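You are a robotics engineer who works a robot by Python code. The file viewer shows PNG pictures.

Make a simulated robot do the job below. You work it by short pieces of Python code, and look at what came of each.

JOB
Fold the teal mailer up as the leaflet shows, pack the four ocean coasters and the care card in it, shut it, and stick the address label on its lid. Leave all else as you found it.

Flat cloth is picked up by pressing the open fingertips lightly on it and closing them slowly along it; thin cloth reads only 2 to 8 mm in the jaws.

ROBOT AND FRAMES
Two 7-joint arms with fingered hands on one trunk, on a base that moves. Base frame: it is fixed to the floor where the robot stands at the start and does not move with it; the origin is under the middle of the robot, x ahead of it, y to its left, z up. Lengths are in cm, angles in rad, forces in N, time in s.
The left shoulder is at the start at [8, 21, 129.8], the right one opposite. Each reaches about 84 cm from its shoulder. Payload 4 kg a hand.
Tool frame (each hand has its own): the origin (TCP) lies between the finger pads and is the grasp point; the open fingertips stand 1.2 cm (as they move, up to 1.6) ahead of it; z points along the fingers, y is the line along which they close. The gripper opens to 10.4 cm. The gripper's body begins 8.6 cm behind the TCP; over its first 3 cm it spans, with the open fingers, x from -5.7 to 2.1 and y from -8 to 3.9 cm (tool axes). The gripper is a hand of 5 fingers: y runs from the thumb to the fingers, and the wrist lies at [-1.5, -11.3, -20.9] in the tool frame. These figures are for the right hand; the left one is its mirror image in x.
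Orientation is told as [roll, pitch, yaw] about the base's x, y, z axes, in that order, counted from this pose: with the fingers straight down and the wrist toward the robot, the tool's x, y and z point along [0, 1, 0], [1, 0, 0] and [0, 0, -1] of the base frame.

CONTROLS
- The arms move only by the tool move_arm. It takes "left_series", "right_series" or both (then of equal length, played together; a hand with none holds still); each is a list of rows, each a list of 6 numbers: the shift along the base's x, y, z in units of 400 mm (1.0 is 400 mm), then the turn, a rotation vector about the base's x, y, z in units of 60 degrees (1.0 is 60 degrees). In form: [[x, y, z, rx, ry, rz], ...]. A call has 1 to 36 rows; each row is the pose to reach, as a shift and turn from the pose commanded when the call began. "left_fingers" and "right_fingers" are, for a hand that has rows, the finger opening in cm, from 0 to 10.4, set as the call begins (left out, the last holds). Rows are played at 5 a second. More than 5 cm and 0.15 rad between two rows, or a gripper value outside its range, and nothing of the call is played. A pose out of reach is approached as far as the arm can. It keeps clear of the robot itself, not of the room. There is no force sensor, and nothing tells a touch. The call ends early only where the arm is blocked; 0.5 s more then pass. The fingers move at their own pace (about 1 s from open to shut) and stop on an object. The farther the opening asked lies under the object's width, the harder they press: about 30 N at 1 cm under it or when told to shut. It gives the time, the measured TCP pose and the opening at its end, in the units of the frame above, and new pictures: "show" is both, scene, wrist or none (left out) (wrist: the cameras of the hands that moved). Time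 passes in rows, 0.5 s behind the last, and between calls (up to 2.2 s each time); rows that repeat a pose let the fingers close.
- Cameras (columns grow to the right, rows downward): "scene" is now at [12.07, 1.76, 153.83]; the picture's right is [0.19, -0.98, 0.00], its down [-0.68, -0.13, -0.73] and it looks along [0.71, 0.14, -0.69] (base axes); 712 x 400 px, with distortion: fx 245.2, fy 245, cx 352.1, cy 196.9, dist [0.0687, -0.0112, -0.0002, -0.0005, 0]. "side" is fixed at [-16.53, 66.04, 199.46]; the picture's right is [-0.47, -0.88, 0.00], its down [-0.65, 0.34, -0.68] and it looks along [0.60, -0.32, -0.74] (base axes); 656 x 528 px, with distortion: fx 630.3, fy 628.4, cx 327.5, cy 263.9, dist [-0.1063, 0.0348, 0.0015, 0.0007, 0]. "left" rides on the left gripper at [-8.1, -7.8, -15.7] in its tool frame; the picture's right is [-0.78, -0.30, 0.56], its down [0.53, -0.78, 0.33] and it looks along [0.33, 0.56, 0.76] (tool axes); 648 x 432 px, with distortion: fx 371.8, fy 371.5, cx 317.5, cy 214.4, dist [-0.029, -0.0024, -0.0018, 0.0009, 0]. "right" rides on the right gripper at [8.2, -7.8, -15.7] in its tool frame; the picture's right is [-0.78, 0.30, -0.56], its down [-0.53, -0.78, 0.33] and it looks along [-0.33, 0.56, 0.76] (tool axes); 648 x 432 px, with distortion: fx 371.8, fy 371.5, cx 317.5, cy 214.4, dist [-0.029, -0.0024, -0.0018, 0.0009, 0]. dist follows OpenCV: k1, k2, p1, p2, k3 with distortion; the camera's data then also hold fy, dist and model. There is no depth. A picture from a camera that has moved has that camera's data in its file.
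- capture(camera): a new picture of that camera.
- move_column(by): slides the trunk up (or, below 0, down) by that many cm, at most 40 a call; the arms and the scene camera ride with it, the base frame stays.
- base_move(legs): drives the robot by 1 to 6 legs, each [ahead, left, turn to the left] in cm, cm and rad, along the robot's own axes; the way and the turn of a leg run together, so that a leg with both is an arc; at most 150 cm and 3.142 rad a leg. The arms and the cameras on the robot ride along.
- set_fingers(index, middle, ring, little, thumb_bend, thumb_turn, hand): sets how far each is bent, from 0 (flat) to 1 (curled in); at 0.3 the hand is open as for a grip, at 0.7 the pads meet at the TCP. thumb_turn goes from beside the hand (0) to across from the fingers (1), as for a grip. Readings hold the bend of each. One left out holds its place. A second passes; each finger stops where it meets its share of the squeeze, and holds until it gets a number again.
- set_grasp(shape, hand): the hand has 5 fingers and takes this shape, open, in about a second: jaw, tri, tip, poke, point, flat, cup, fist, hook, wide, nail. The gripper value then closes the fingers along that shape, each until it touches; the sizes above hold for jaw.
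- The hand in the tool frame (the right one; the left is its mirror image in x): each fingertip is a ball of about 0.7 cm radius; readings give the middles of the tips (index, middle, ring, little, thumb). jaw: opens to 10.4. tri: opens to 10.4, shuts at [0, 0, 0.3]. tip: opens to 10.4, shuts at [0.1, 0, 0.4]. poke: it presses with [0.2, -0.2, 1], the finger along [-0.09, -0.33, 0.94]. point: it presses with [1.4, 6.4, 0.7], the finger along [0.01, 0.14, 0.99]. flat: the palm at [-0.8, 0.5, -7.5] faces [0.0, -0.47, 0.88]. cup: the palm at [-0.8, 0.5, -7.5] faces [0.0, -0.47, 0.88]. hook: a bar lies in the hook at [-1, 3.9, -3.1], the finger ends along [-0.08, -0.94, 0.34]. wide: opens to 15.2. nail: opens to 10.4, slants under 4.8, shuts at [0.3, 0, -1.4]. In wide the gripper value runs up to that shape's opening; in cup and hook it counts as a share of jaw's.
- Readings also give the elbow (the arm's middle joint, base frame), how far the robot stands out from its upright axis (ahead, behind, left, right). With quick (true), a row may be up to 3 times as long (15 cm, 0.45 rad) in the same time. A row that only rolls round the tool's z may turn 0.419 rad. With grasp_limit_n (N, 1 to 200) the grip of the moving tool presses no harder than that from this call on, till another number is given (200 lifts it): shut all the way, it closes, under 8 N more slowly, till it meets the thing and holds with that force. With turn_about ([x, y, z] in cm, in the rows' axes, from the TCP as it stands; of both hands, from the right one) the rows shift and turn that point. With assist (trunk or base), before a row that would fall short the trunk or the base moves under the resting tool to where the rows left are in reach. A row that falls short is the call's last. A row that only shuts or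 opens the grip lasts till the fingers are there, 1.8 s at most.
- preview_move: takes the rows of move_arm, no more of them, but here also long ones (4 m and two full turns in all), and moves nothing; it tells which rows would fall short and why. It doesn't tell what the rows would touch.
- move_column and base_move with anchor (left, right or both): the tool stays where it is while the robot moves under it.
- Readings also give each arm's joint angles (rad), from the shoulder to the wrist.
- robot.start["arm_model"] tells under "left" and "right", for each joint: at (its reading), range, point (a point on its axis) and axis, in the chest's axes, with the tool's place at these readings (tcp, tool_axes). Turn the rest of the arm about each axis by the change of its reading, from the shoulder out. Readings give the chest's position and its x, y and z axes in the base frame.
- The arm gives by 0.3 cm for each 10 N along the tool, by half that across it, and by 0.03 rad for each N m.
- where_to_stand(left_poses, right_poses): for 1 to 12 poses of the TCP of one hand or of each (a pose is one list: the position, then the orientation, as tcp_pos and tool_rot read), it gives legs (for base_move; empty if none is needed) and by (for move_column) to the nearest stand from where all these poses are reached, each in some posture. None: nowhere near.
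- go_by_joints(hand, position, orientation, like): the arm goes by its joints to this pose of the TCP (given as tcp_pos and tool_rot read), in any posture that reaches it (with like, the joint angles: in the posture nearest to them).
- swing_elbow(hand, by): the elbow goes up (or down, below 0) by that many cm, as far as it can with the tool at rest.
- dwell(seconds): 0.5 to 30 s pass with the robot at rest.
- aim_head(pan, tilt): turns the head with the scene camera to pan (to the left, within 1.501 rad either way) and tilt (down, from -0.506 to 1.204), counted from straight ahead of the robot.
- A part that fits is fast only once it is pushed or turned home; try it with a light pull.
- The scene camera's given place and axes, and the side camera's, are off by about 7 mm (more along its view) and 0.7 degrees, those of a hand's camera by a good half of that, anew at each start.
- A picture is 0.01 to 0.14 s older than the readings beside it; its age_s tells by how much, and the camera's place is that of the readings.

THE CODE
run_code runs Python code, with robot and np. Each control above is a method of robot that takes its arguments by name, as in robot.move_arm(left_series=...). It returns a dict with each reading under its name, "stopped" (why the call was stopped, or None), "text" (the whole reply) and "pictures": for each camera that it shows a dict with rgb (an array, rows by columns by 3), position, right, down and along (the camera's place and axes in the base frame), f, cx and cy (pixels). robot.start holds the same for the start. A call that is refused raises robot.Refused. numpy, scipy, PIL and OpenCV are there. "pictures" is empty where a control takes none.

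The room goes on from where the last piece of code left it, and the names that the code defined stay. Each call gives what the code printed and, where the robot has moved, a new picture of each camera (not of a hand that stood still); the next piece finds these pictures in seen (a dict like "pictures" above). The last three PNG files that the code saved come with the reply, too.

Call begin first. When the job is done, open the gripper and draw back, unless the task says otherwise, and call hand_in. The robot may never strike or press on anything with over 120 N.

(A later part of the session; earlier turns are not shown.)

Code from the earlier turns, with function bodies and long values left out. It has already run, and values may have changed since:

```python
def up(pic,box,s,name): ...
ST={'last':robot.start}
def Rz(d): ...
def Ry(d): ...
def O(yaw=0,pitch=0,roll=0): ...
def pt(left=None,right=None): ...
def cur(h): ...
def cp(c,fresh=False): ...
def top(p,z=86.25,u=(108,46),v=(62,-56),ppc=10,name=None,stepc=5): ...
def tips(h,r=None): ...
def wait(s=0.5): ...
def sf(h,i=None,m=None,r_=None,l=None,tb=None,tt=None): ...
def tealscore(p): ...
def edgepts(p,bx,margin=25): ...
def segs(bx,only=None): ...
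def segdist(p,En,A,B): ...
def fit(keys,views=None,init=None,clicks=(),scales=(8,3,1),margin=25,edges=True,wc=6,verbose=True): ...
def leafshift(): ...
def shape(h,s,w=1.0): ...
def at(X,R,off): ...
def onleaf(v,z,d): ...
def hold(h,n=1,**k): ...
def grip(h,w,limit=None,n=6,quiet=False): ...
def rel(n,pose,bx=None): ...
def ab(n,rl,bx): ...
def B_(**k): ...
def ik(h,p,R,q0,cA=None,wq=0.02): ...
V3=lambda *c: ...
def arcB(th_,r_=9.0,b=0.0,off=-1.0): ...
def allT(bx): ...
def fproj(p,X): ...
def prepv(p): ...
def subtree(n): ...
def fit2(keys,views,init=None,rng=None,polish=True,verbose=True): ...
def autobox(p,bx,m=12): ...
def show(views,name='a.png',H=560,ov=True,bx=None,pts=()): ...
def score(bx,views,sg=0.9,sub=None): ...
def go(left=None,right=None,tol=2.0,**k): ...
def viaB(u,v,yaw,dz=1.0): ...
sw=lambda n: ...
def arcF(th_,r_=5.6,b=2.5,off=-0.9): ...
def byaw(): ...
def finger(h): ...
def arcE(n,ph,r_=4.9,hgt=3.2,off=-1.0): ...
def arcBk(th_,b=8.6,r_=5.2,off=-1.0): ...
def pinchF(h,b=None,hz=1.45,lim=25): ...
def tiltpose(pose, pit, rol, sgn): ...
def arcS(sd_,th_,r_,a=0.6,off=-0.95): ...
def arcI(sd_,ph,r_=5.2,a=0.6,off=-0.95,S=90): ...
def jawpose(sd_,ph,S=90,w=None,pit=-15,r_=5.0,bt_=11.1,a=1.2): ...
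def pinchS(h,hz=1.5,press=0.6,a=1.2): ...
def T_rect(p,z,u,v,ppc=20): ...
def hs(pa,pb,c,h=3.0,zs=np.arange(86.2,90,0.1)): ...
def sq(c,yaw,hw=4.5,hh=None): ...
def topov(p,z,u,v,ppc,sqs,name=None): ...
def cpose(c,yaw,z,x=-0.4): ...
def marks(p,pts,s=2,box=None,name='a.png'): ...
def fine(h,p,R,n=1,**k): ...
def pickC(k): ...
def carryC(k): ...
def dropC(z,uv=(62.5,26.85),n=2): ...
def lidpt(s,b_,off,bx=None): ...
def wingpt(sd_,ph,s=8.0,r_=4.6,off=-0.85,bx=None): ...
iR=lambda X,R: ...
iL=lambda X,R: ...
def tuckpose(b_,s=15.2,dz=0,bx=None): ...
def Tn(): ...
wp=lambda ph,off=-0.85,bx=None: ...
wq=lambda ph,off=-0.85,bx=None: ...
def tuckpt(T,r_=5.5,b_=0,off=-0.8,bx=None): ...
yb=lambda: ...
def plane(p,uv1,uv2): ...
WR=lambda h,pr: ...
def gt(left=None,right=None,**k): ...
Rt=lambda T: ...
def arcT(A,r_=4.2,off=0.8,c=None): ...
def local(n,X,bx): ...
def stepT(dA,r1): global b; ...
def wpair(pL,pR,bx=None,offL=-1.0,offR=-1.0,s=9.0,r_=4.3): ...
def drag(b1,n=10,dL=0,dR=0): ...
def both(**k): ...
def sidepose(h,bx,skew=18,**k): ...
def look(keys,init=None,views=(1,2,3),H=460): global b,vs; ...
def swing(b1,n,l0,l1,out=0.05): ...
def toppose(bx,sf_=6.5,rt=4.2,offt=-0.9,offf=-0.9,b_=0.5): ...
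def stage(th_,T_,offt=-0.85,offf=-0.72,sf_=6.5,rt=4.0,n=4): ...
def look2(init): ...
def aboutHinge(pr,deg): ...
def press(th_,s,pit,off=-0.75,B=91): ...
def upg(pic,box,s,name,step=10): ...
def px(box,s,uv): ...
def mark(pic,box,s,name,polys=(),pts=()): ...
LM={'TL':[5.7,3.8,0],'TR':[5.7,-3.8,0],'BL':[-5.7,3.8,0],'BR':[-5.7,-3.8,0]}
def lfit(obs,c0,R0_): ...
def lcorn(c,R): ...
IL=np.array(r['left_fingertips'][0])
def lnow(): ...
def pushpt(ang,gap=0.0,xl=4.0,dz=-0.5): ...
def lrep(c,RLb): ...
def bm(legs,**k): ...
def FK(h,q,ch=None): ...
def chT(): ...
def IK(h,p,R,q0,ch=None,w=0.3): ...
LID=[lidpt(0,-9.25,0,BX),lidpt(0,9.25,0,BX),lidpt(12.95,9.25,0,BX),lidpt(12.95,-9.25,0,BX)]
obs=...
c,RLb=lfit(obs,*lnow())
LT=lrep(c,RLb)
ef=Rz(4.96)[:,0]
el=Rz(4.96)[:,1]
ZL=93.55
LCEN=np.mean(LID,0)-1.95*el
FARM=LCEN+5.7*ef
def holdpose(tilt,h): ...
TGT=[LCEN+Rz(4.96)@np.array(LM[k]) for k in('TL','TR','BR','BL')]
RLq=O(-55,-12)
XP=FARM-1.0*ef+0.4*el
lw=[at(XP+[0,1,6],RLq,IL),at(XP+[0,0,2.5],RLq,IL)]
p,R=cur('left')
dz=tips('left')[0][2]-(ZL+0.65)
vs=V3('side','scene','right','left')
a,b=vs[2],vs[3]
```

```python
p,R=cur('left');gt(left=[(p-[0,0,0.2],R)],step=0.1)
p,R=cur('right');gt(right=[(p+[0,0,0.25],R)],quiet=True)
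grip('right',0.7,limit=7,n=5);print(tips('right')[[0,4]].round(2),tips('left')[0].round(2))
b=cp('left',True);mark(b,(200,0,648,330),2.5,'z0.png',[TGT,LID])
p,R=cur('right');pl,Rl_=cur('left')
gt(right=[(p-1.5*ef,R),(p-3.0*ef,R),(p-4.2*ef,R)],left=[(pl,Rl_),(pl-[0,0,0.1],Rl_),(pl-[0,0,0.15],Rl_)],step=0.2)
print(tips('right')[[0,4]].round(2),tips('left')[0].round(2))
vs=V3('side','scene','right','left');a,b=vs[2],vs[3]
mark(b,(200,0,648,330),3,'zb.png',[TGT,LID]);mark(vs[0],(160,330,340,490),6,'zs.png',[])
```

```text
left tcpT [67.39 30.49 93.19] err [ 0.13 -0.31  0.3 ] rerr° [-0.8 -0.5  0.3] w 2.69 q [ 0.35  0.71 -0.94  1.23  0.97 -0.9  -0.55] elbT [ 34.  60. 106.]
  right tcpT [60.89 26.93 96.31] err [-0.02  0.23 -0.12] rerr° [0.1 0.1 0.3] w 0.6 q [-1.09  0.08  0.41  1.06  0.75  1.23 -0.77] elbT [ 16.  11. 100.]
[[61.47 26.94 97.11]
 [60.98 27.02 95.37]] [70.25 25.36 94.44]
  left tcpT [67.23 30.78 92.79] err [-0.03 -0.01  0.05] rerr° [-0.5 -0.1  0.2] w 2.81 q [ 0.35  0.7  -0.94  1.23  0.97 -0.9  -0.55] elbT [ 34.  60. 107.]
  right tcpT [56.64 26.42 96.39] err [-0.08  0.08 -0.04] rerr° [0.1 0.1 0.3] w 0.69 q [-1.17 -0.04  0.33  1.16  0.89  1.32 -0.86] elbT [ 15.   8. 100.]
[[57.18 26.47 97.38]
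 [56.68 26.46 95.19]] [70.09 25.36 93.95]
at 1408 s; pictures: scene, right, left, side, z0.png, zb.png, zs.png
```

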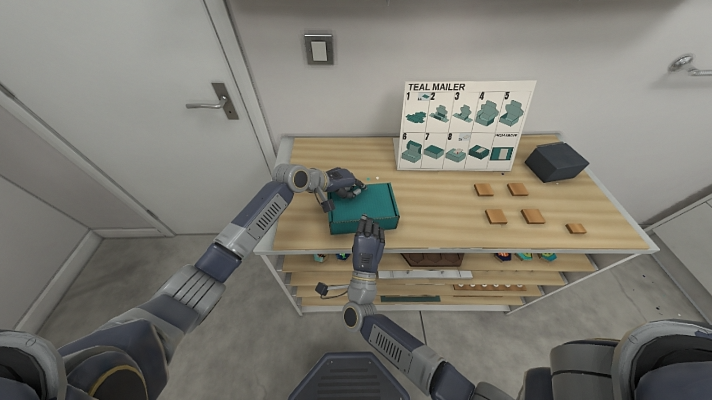

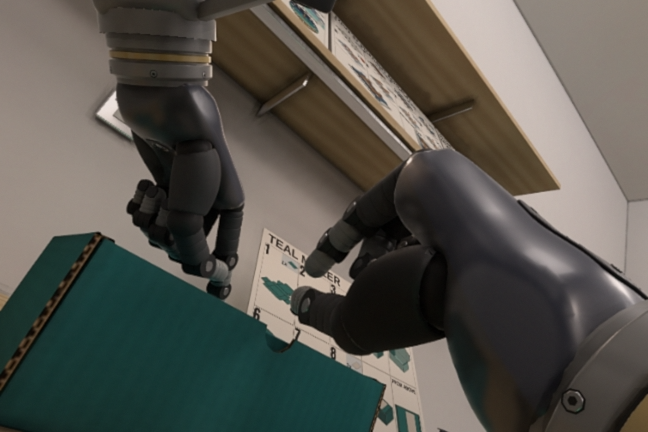

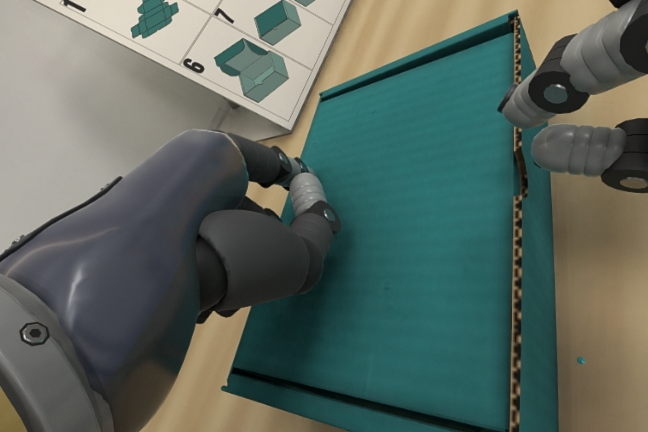

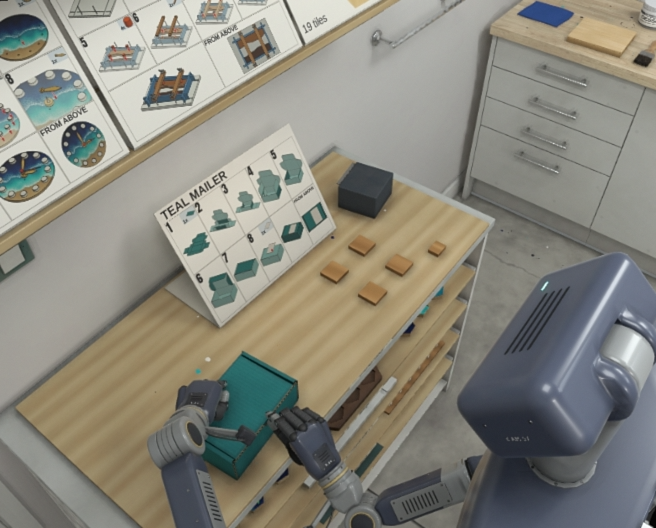

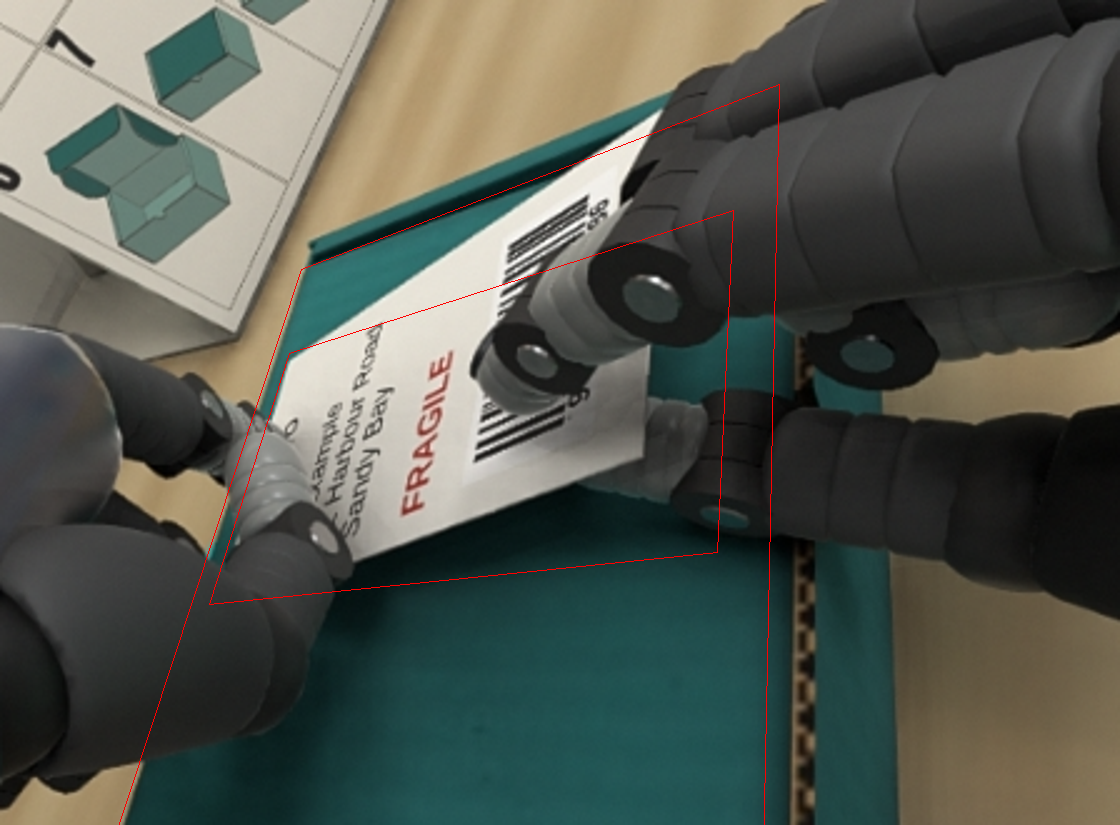

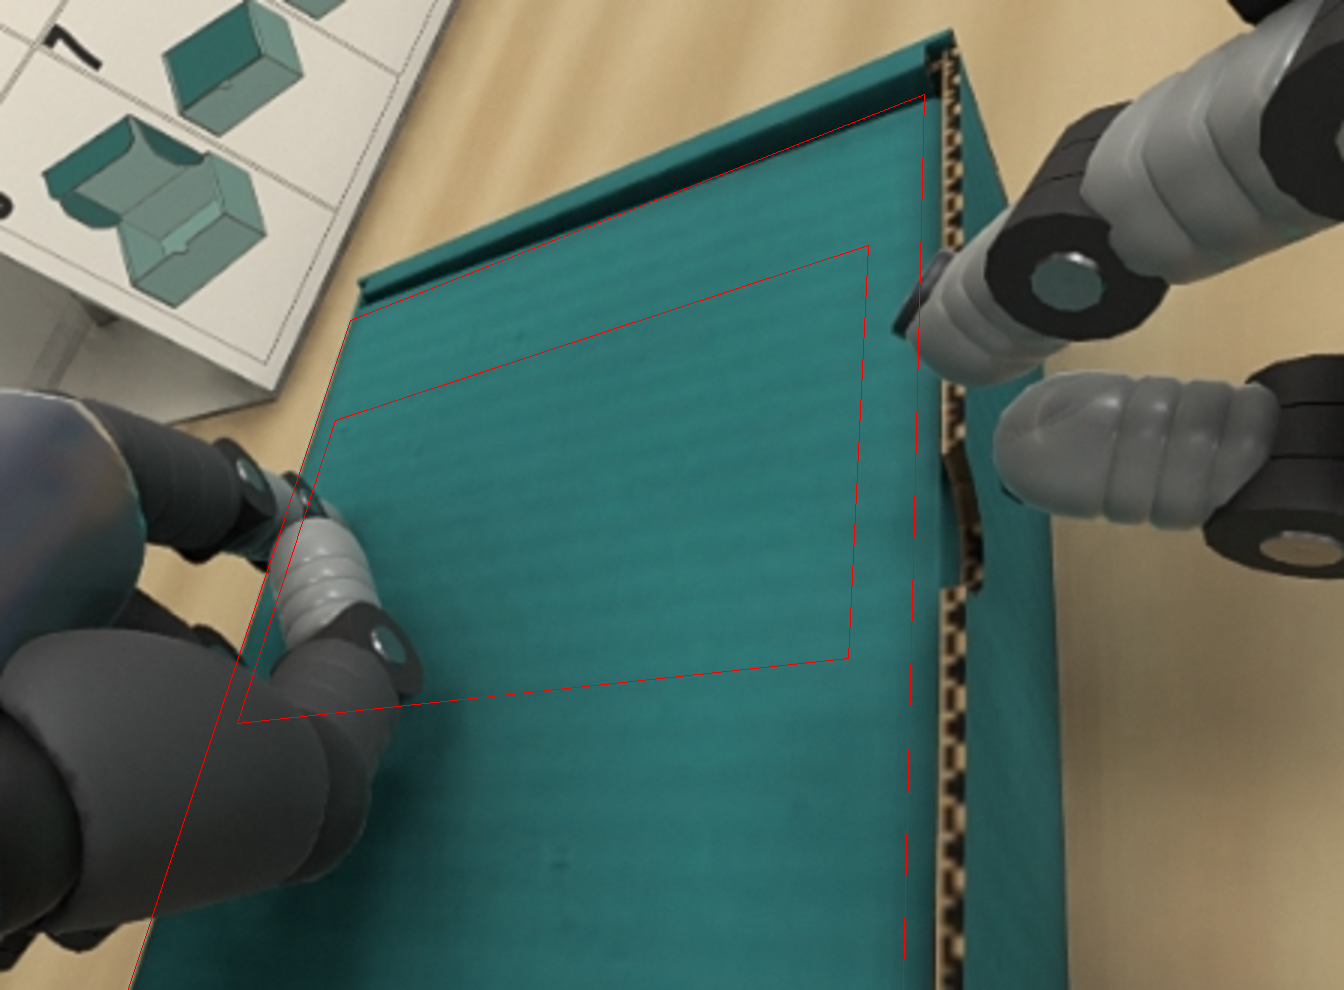

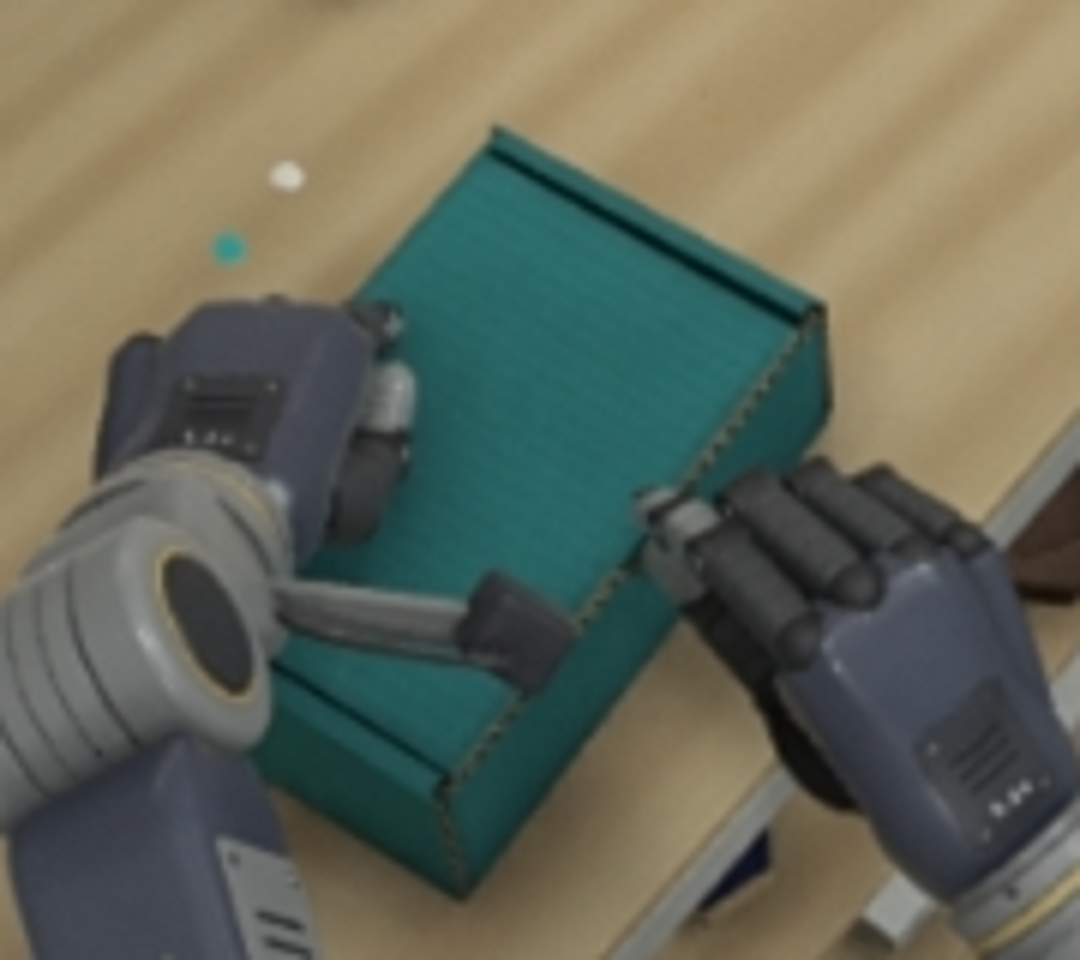

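```python
pl,Rl_=cur('left');gt(left=[(pl+[0,0,0.8],Rl_)],step=0.1)
b=cp('left',True);mark(b,(200,0,648,330),2.5,'z0.png',[])
wait(1)
gt(left=[(pl+[0,0,4],Rl_),at(np.array([74,31,108.]),O(-55,-8),IL)],step=2)
vs=V3('side','scene','right','left');a,b=vs[2],vs[3]
mark(b,(380,60,648,380),4,'zb.png',[]);mark(vs[0],(160,330,340,490),6,'zs.png',[])
```

```text
left tcpT [67.14 30.68 93.49] err [-0.12 -0.12 -0.05] rerr° [-0.1  0.1  0. ] w 2.71 q [ 0.36  0.72 -0.97  1.24  0.97 -0.91 -0.53] elbT [ 35.  61. 107.]
  left tcpT [ 71.31  36.12 107.41] err [ 0.1  -0.02 -0.03] rerr° [-0.1 -0.   0. ] w 2.74 q [ 0.37  1.06 -0.85  1.22  1.12 -1.24 -0.45] elbT [ 41.  63. 114.]
at 1414 s; pictures: scene, left, side, z0.png, zb.png, zs.png
```

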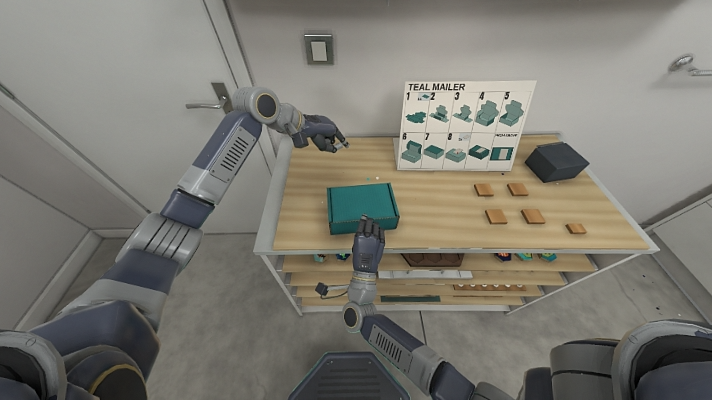

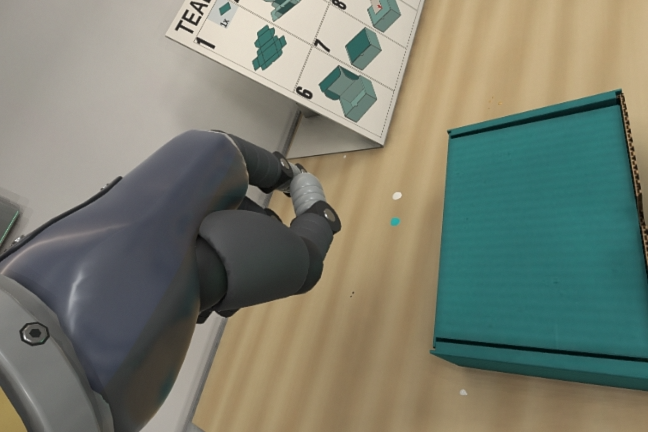

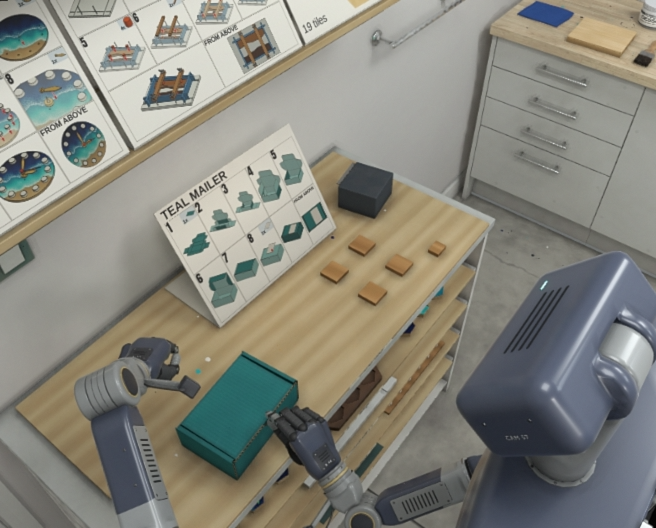

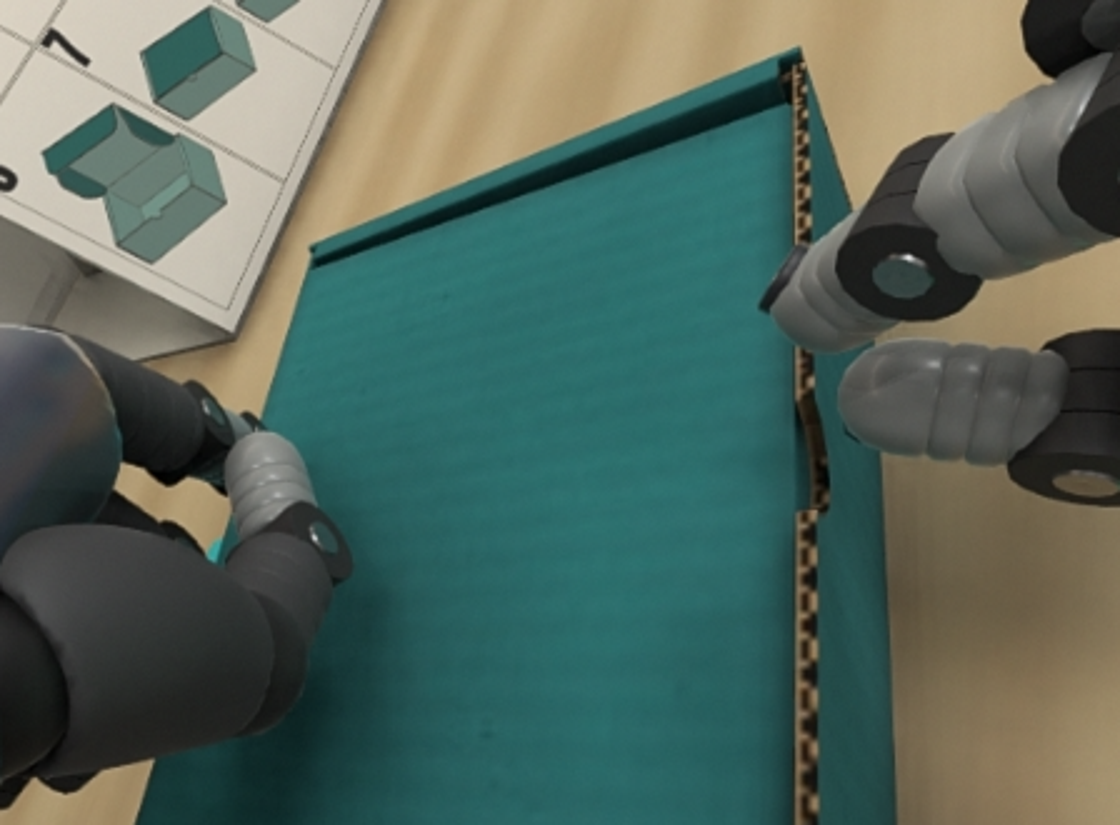

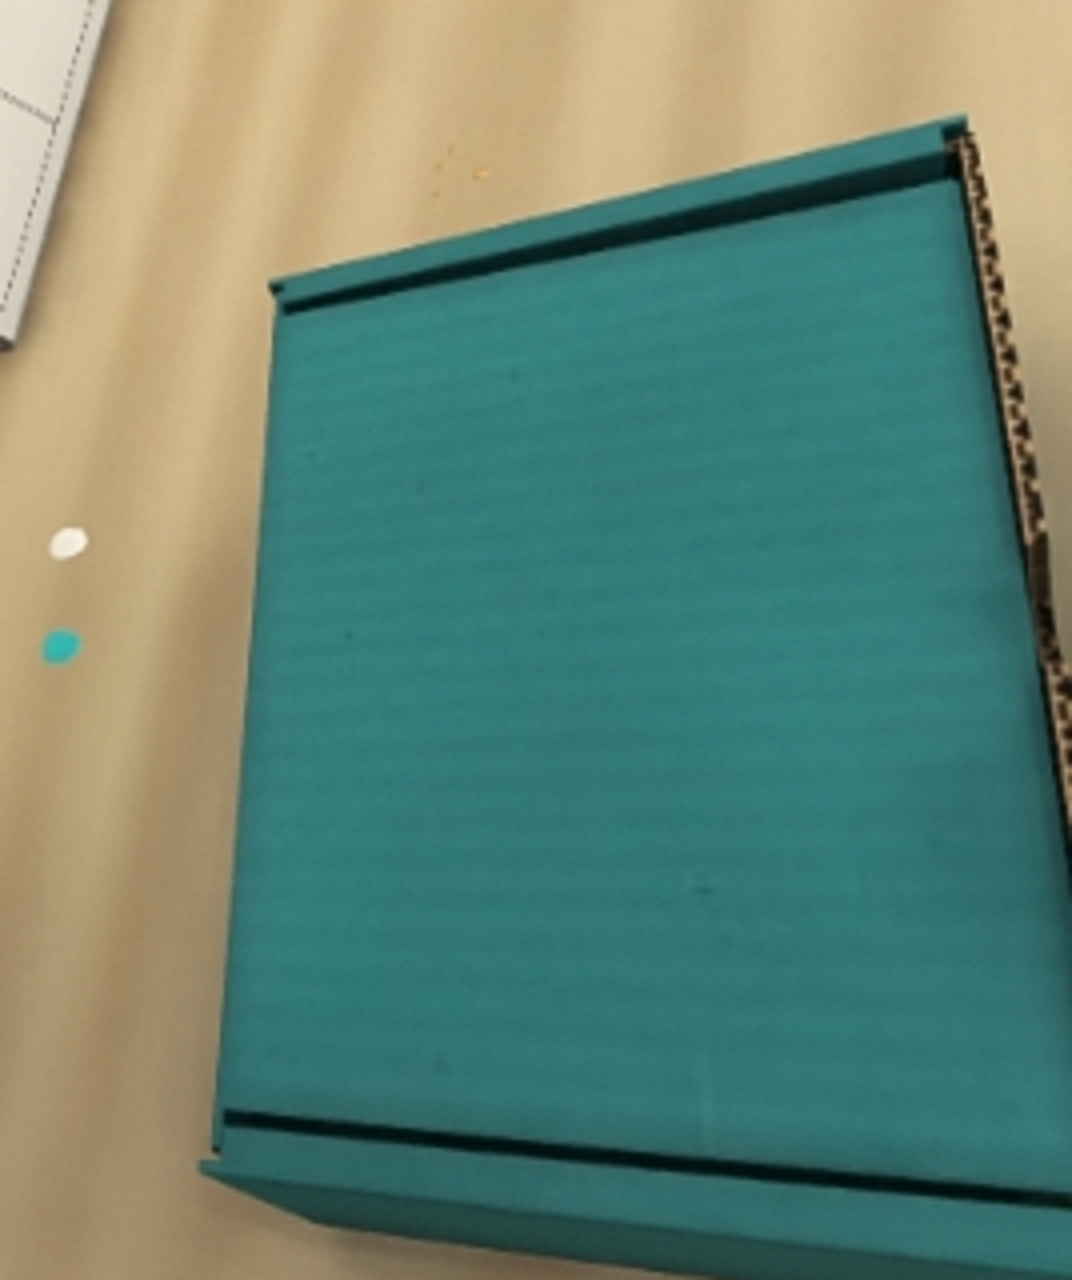

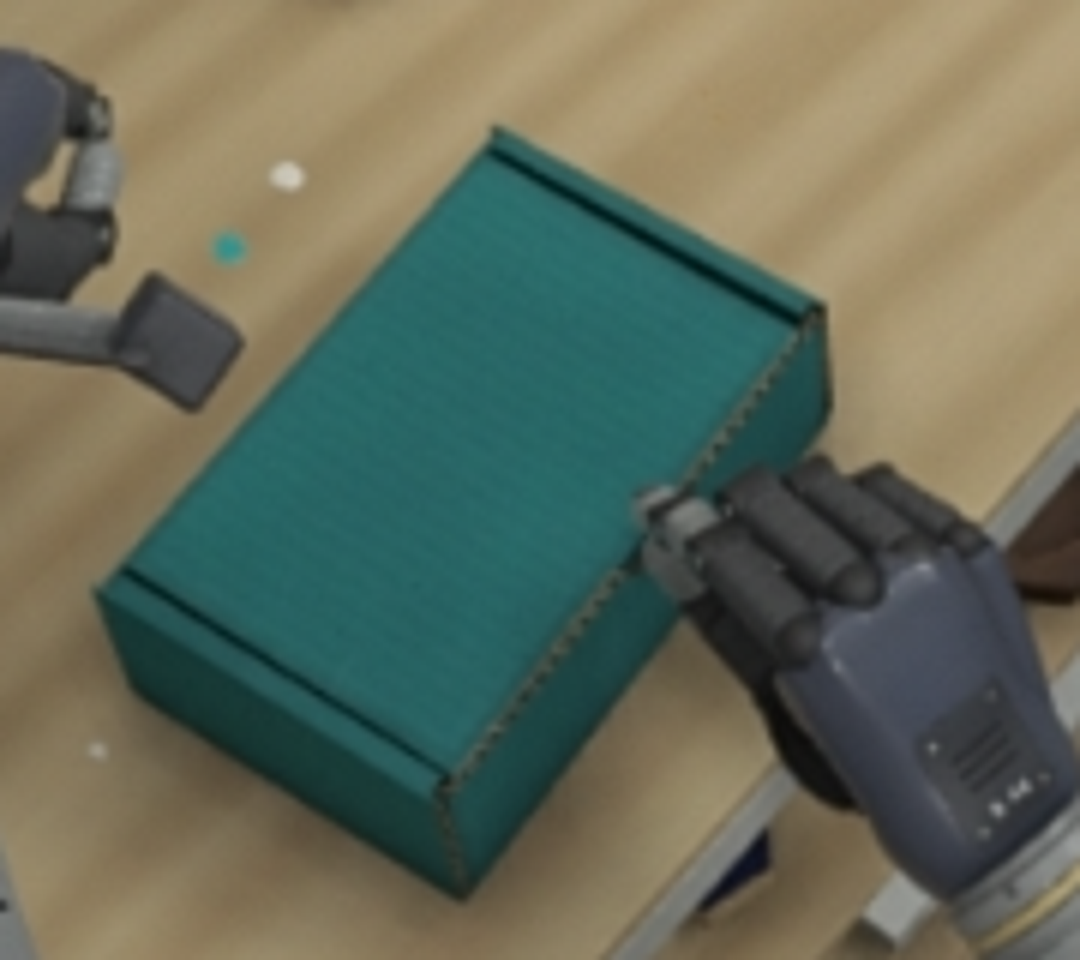

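```python
p,R=cur('right');gt(right=[(p+[-4,0,3],R),([52,12,106],O(-9,-70))],step=3)
gt(left=[(np.array([56,66,110.]),O(-30,-10))],step=4,quiet=True)
S1=V3('side','scene','right','left')
up(S1[0],(0,0,656,528),2,'s0.png');up(S1[1],(150,80,712,400),2.5,'s1.png');up(S1[3],(0,0,648,432),2,'s2.png')
```

```text
  right tcpT [ 51.96  12.08 106.  ] err [-0.04  0.08  0.  ] rerr° [ 0.2 -0.4  0.2] w 0.69 q [-1.14 -0.66  0.35  1.96  1.29  1.08 -1.09] elbT [  8.  -7. 108.]
at 1418 s; pictures: scene, right, left, side, s0.png, s1.png, s2.png
```

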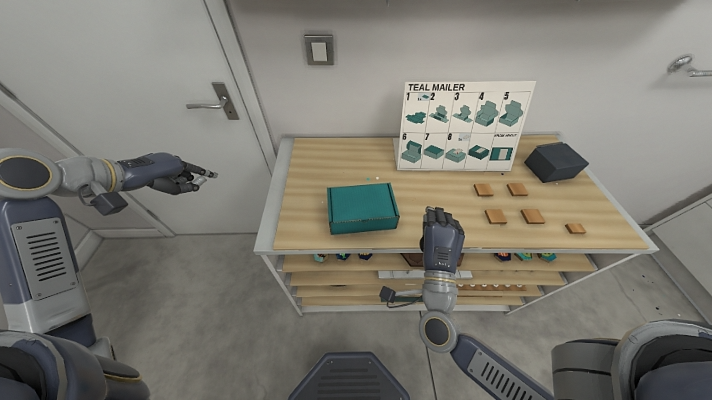

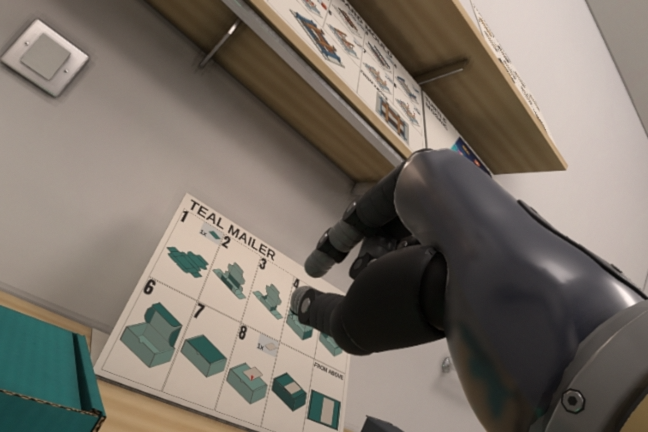

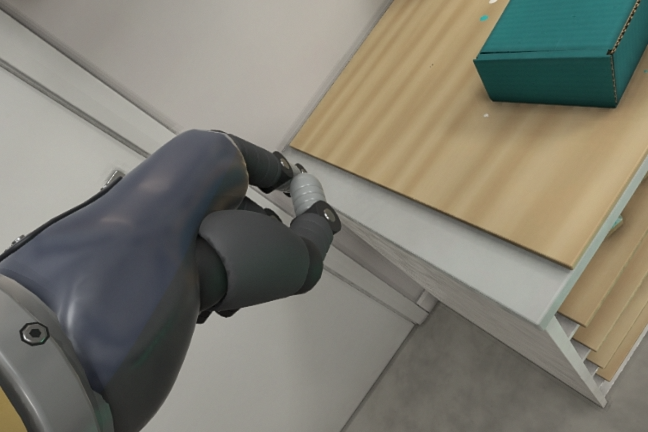

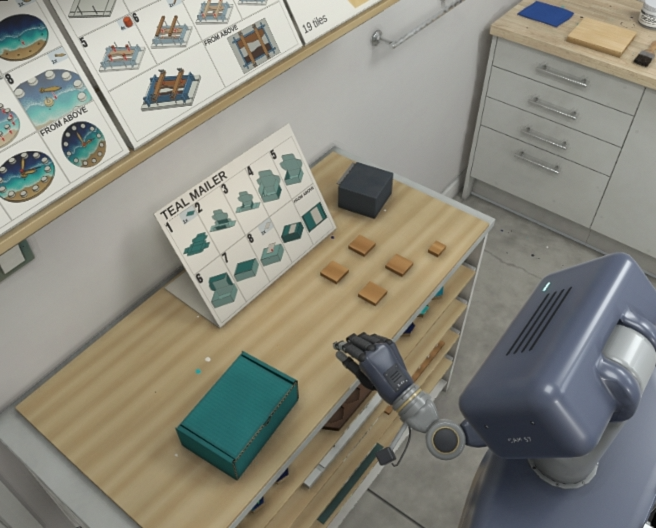

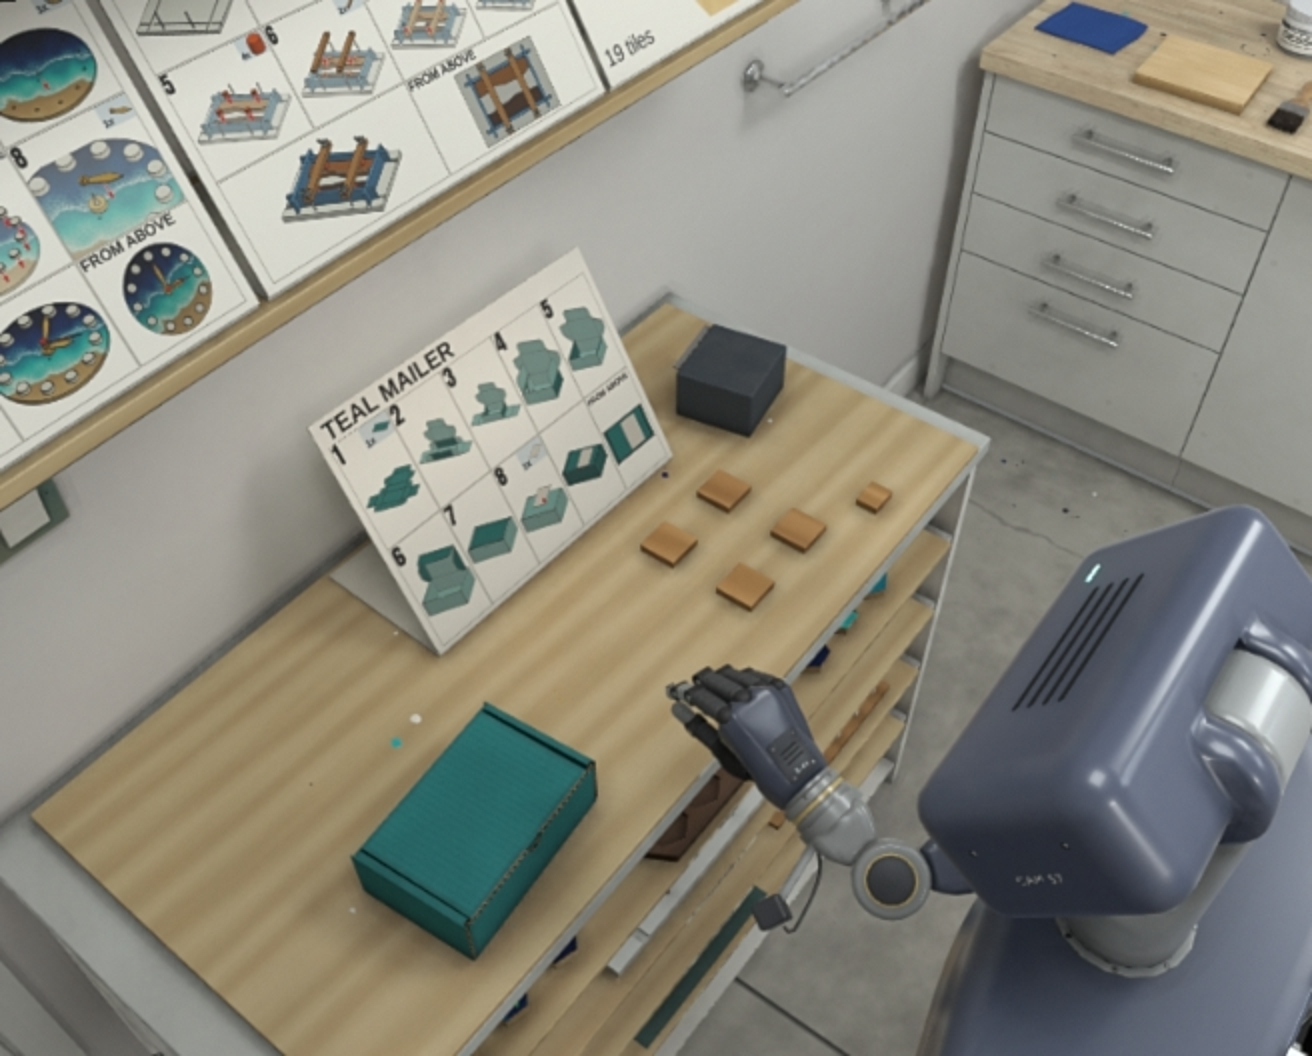

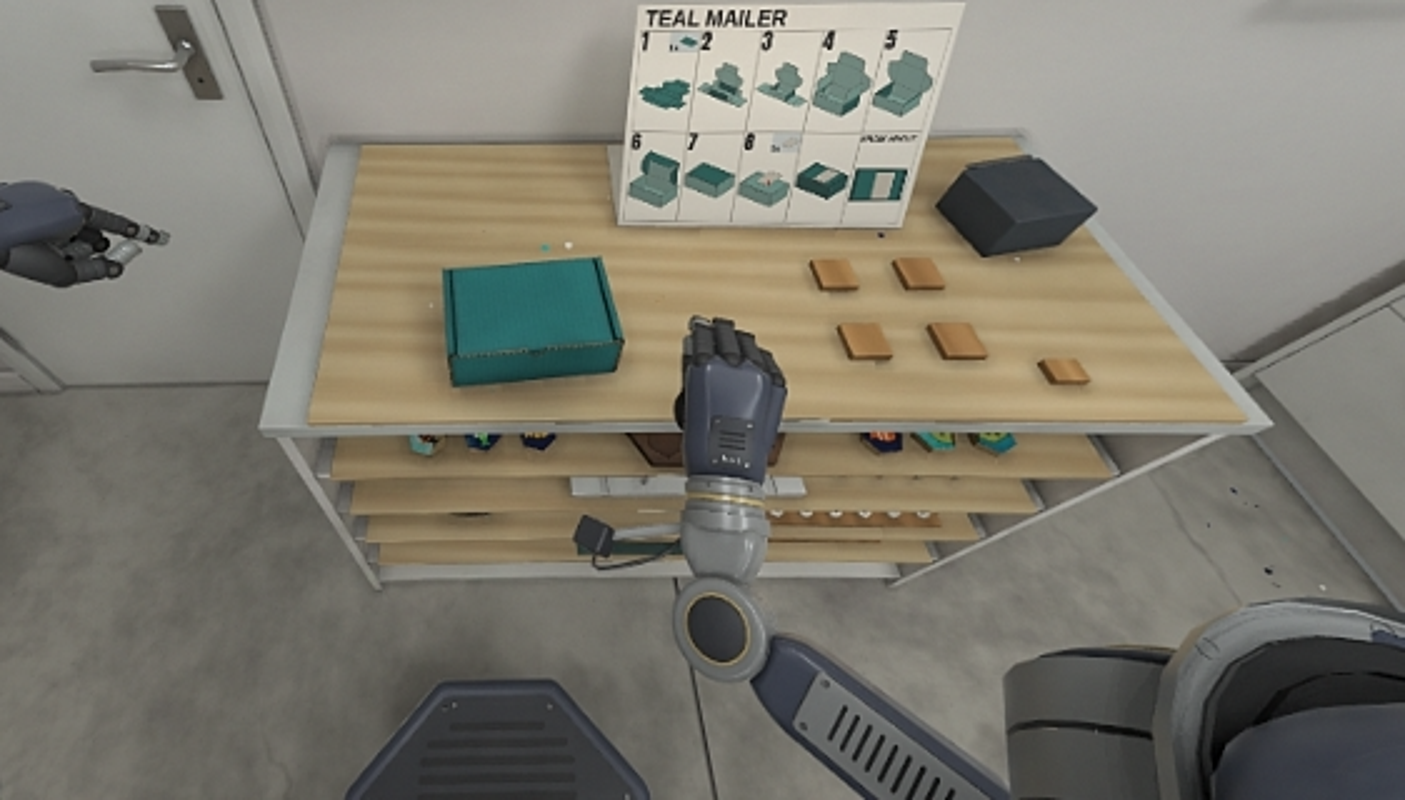

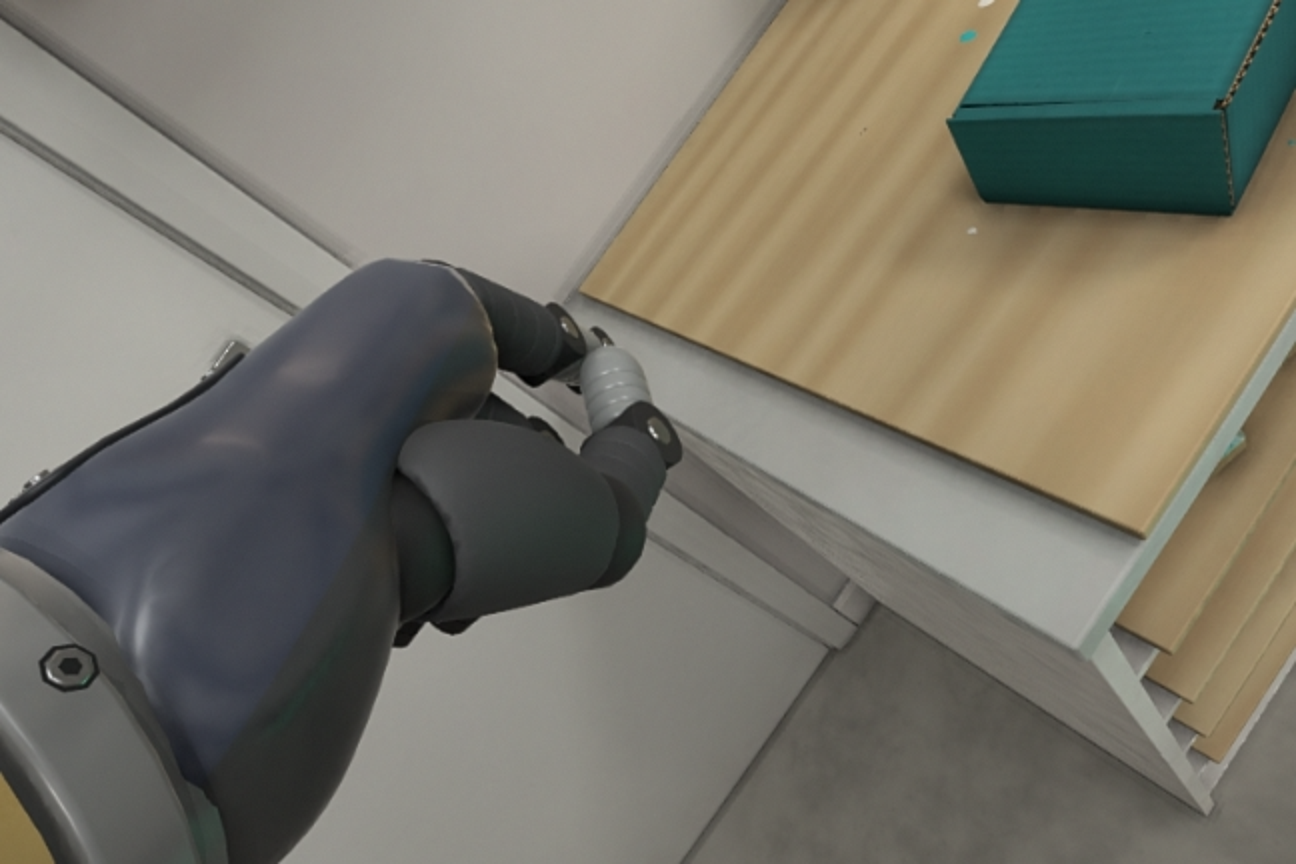

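```python
def qnow(h): return np.array(ST['last'][h+'_joint angles'])
def goq(h,q1,n=10,minz=97):
    q=qnow(h);off=cur(h)[0]-FK(h,q)[0];path=[]
    for t in np.linspace(0,1,n+1)[1:]:
        P,Q,_=FK(h,q+(np.array(q1)-q)*t);path.append((P+off,Q))
    print([x[0].round(0).tolist() for x in path[::max(1,n//4)]],path[-1][0].round(0))
    assert min(x[0][2] for x in path)>minz
    gt(**{h:path},step=3,rstep=0.12)
gt(right=[([58,8,113],O(-5,-70))],step=3)
q=qnow('right')
for tgt in ([58,14,110],):
    q1,e=IK('right',np.array(tgt,float),O(20,-30),np.array([q[0],q[1],q[2],q[3],0.8,-0.5,-0.8]));print(q1.round(2),e)
for t in np.linspace(0,1,6):
    P,Q,J=FK('right',q+(q1-q)*t);print(P.round(0),J[5].round(0),J[3].round(0))
```

```text
right tcpT [ 57.98   8.01 112.76] err [-0.02  0.01 -0.24] rerr° [ 0.1 -0.1  0.2] w 0.69 q [-1.19 -0.64  0.81  2.08  1.53  0.63 -1.18] elbT [  8.  -7. 107.]
[-0.63  0.26  0.91  2.18  0.48 -1.38 -0.58] 0.010303416618430969
[ 58.   8. 113.] [ 34.   8. 109.] [  8.  -6. 107.]
[ 58.  14. 115.] [ 36.   9. 111.] [  8.  -1. 104.]
[ 59.  18. 116.] [ 37.  10. 114.] [ 10.   4. 101.]
[ 59.  20. 114.] [ 38.   9. 116.] [ 13.   8. 100.]
[ 60.  18. 112.] [ 39.   8. 119.] [ 17.  12. 100.]
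[ 58.  14. 110.] [ 39.   6. 122.] [ 21.  16. 101.]
at 1420 s; pictures: scene, right, side
```

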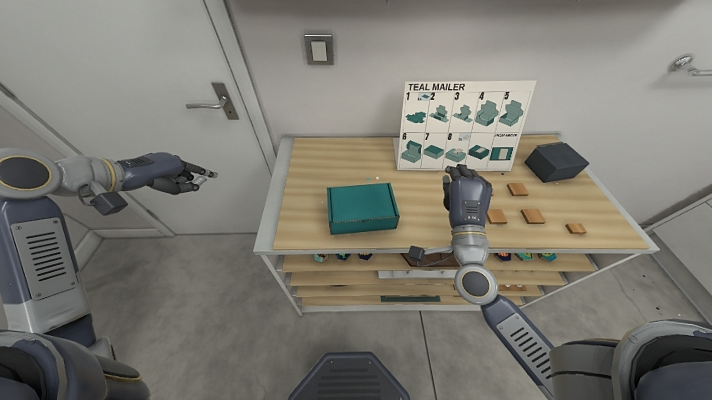

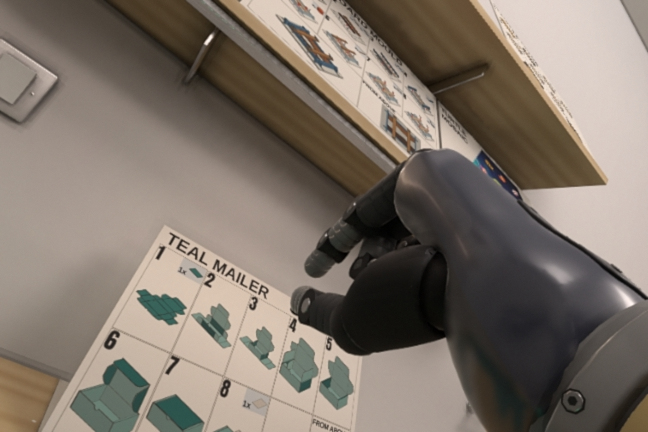

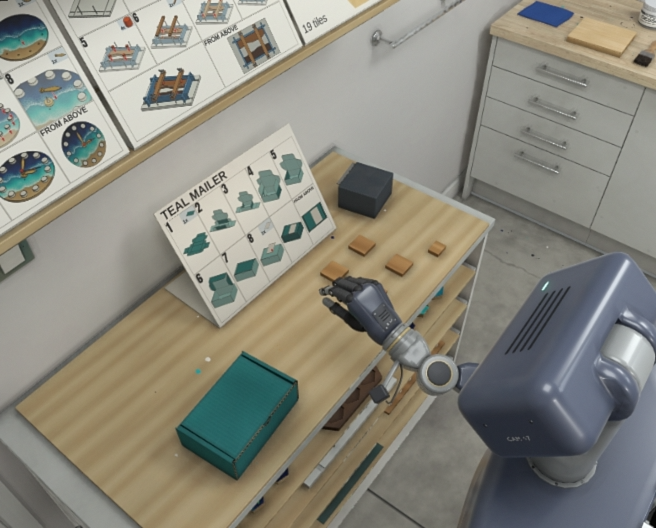

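```python
goq('right',qnow('right')+[0,0,0,0,0,-1.0,0],n=10)
gt(right=[([56,20,110],O(25,-40)),([50,16,104],O(15,-25))],step=3)
print(qnow('right'))
t_=finger('right');IR=t_[0]
shape('left','wide');r=grip('left',15.2,limit=200,n=4);print(r['left_fingertips'])
RW=O(yb(),0,-60)
gt(left=[([60,58,104],O(-10,-5,-30)),([64,52,100],RW)],step=3)
look(['u','v','yaw','B','lid','F'],views=(1,2,3))
```

```text
[[58.0, 10.0, 112.0], [58.0, 14.0, 110.0], [56.0, 18.0, 108.0], [54.0, 22.0, 106.0], [51.0, 25.0, 103.0]] [ 49.  26. 102.]
  right tcpT [ 49.09  26.26 102.41] err [ 0.06  0.26 -0.02] rerr° [0.2 0.3 0.3] w 0.69 q [-1.39 -0.78  0.84  2.08  1.65 -0.18 -1.18] elbT [ 11. -11. 109.]
  right tcpT [ 50.05  16.24 103.98] err [ 0.05  0.24 -0.02] rerr° [0.4 0.1 0.3] w 0.69 q [-0.93 -0.44  0.78  2.36  0.26 -0.94  0.09] elbT [  7.   0. 103.]
[-0.93 -0.44  0.78  2.36  0.26 -0.94  0.09]
[0.14, 1.0, 1.0, 1.0, 0.99, 0.87] [[1.02, 7.99, -0.72], [-0.99, -0.75, -5.75], [-2.57, -1.02, -6.29], [-3.73, -1.04, -6.7], [1.77, 3.06, -2.69]]
  left tcpT [ 56.15  65.83 109.84] err [ 0.15 -0.17 -0.16] rerr° [-0.1 -0.  -0. ] w 15.19 q [ 1.23  0.76 -0.7   1.79  1.15 -1.62 -0.52] elbT [ 23.  71. 107.]
[[-0.64, 8.16, -1.44], [1.15, 8.27, -1.32], [2.75, 8.43, -1.72], [4.66, 7.83, -3.78], [-0.06, -8.38, -1.48]]
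  left tcpT [ 63.9   51.94 100.  ] err [-0.1  -0.06  0.  ] rerr° [-0.2 -0.   0.1] w 15.19 q [ 0.94  0.41 -0.63  1.42  1.28 -1.19  0.06] elbT [ 23.  62. 102.]
{'u': 65.2, 'v': 26.56, 'yaw': -175.15, 'B': 93.2, 'lid': 87.51, 'F': 93.77} score 496
scene box (315, 169, 410, 246) scale 5.97 x0 0
right box (0, 0, 648, 432) scale 1.06 x0 572
left box (0, 0, 648, 432) scale 1.06 x0 1266
left [[-11.0, -26.37, -7.8], [-10.92, -27.15, -6.18], [-27.55, -26.62, -7.52]]
right [[-28.44, 6.52, -17.06], [-38.85, 10.58, -15.75], [-34.69, 7.01, -14.54]]
at 1435 s; pictures: scene, right, left, side, a.png
```

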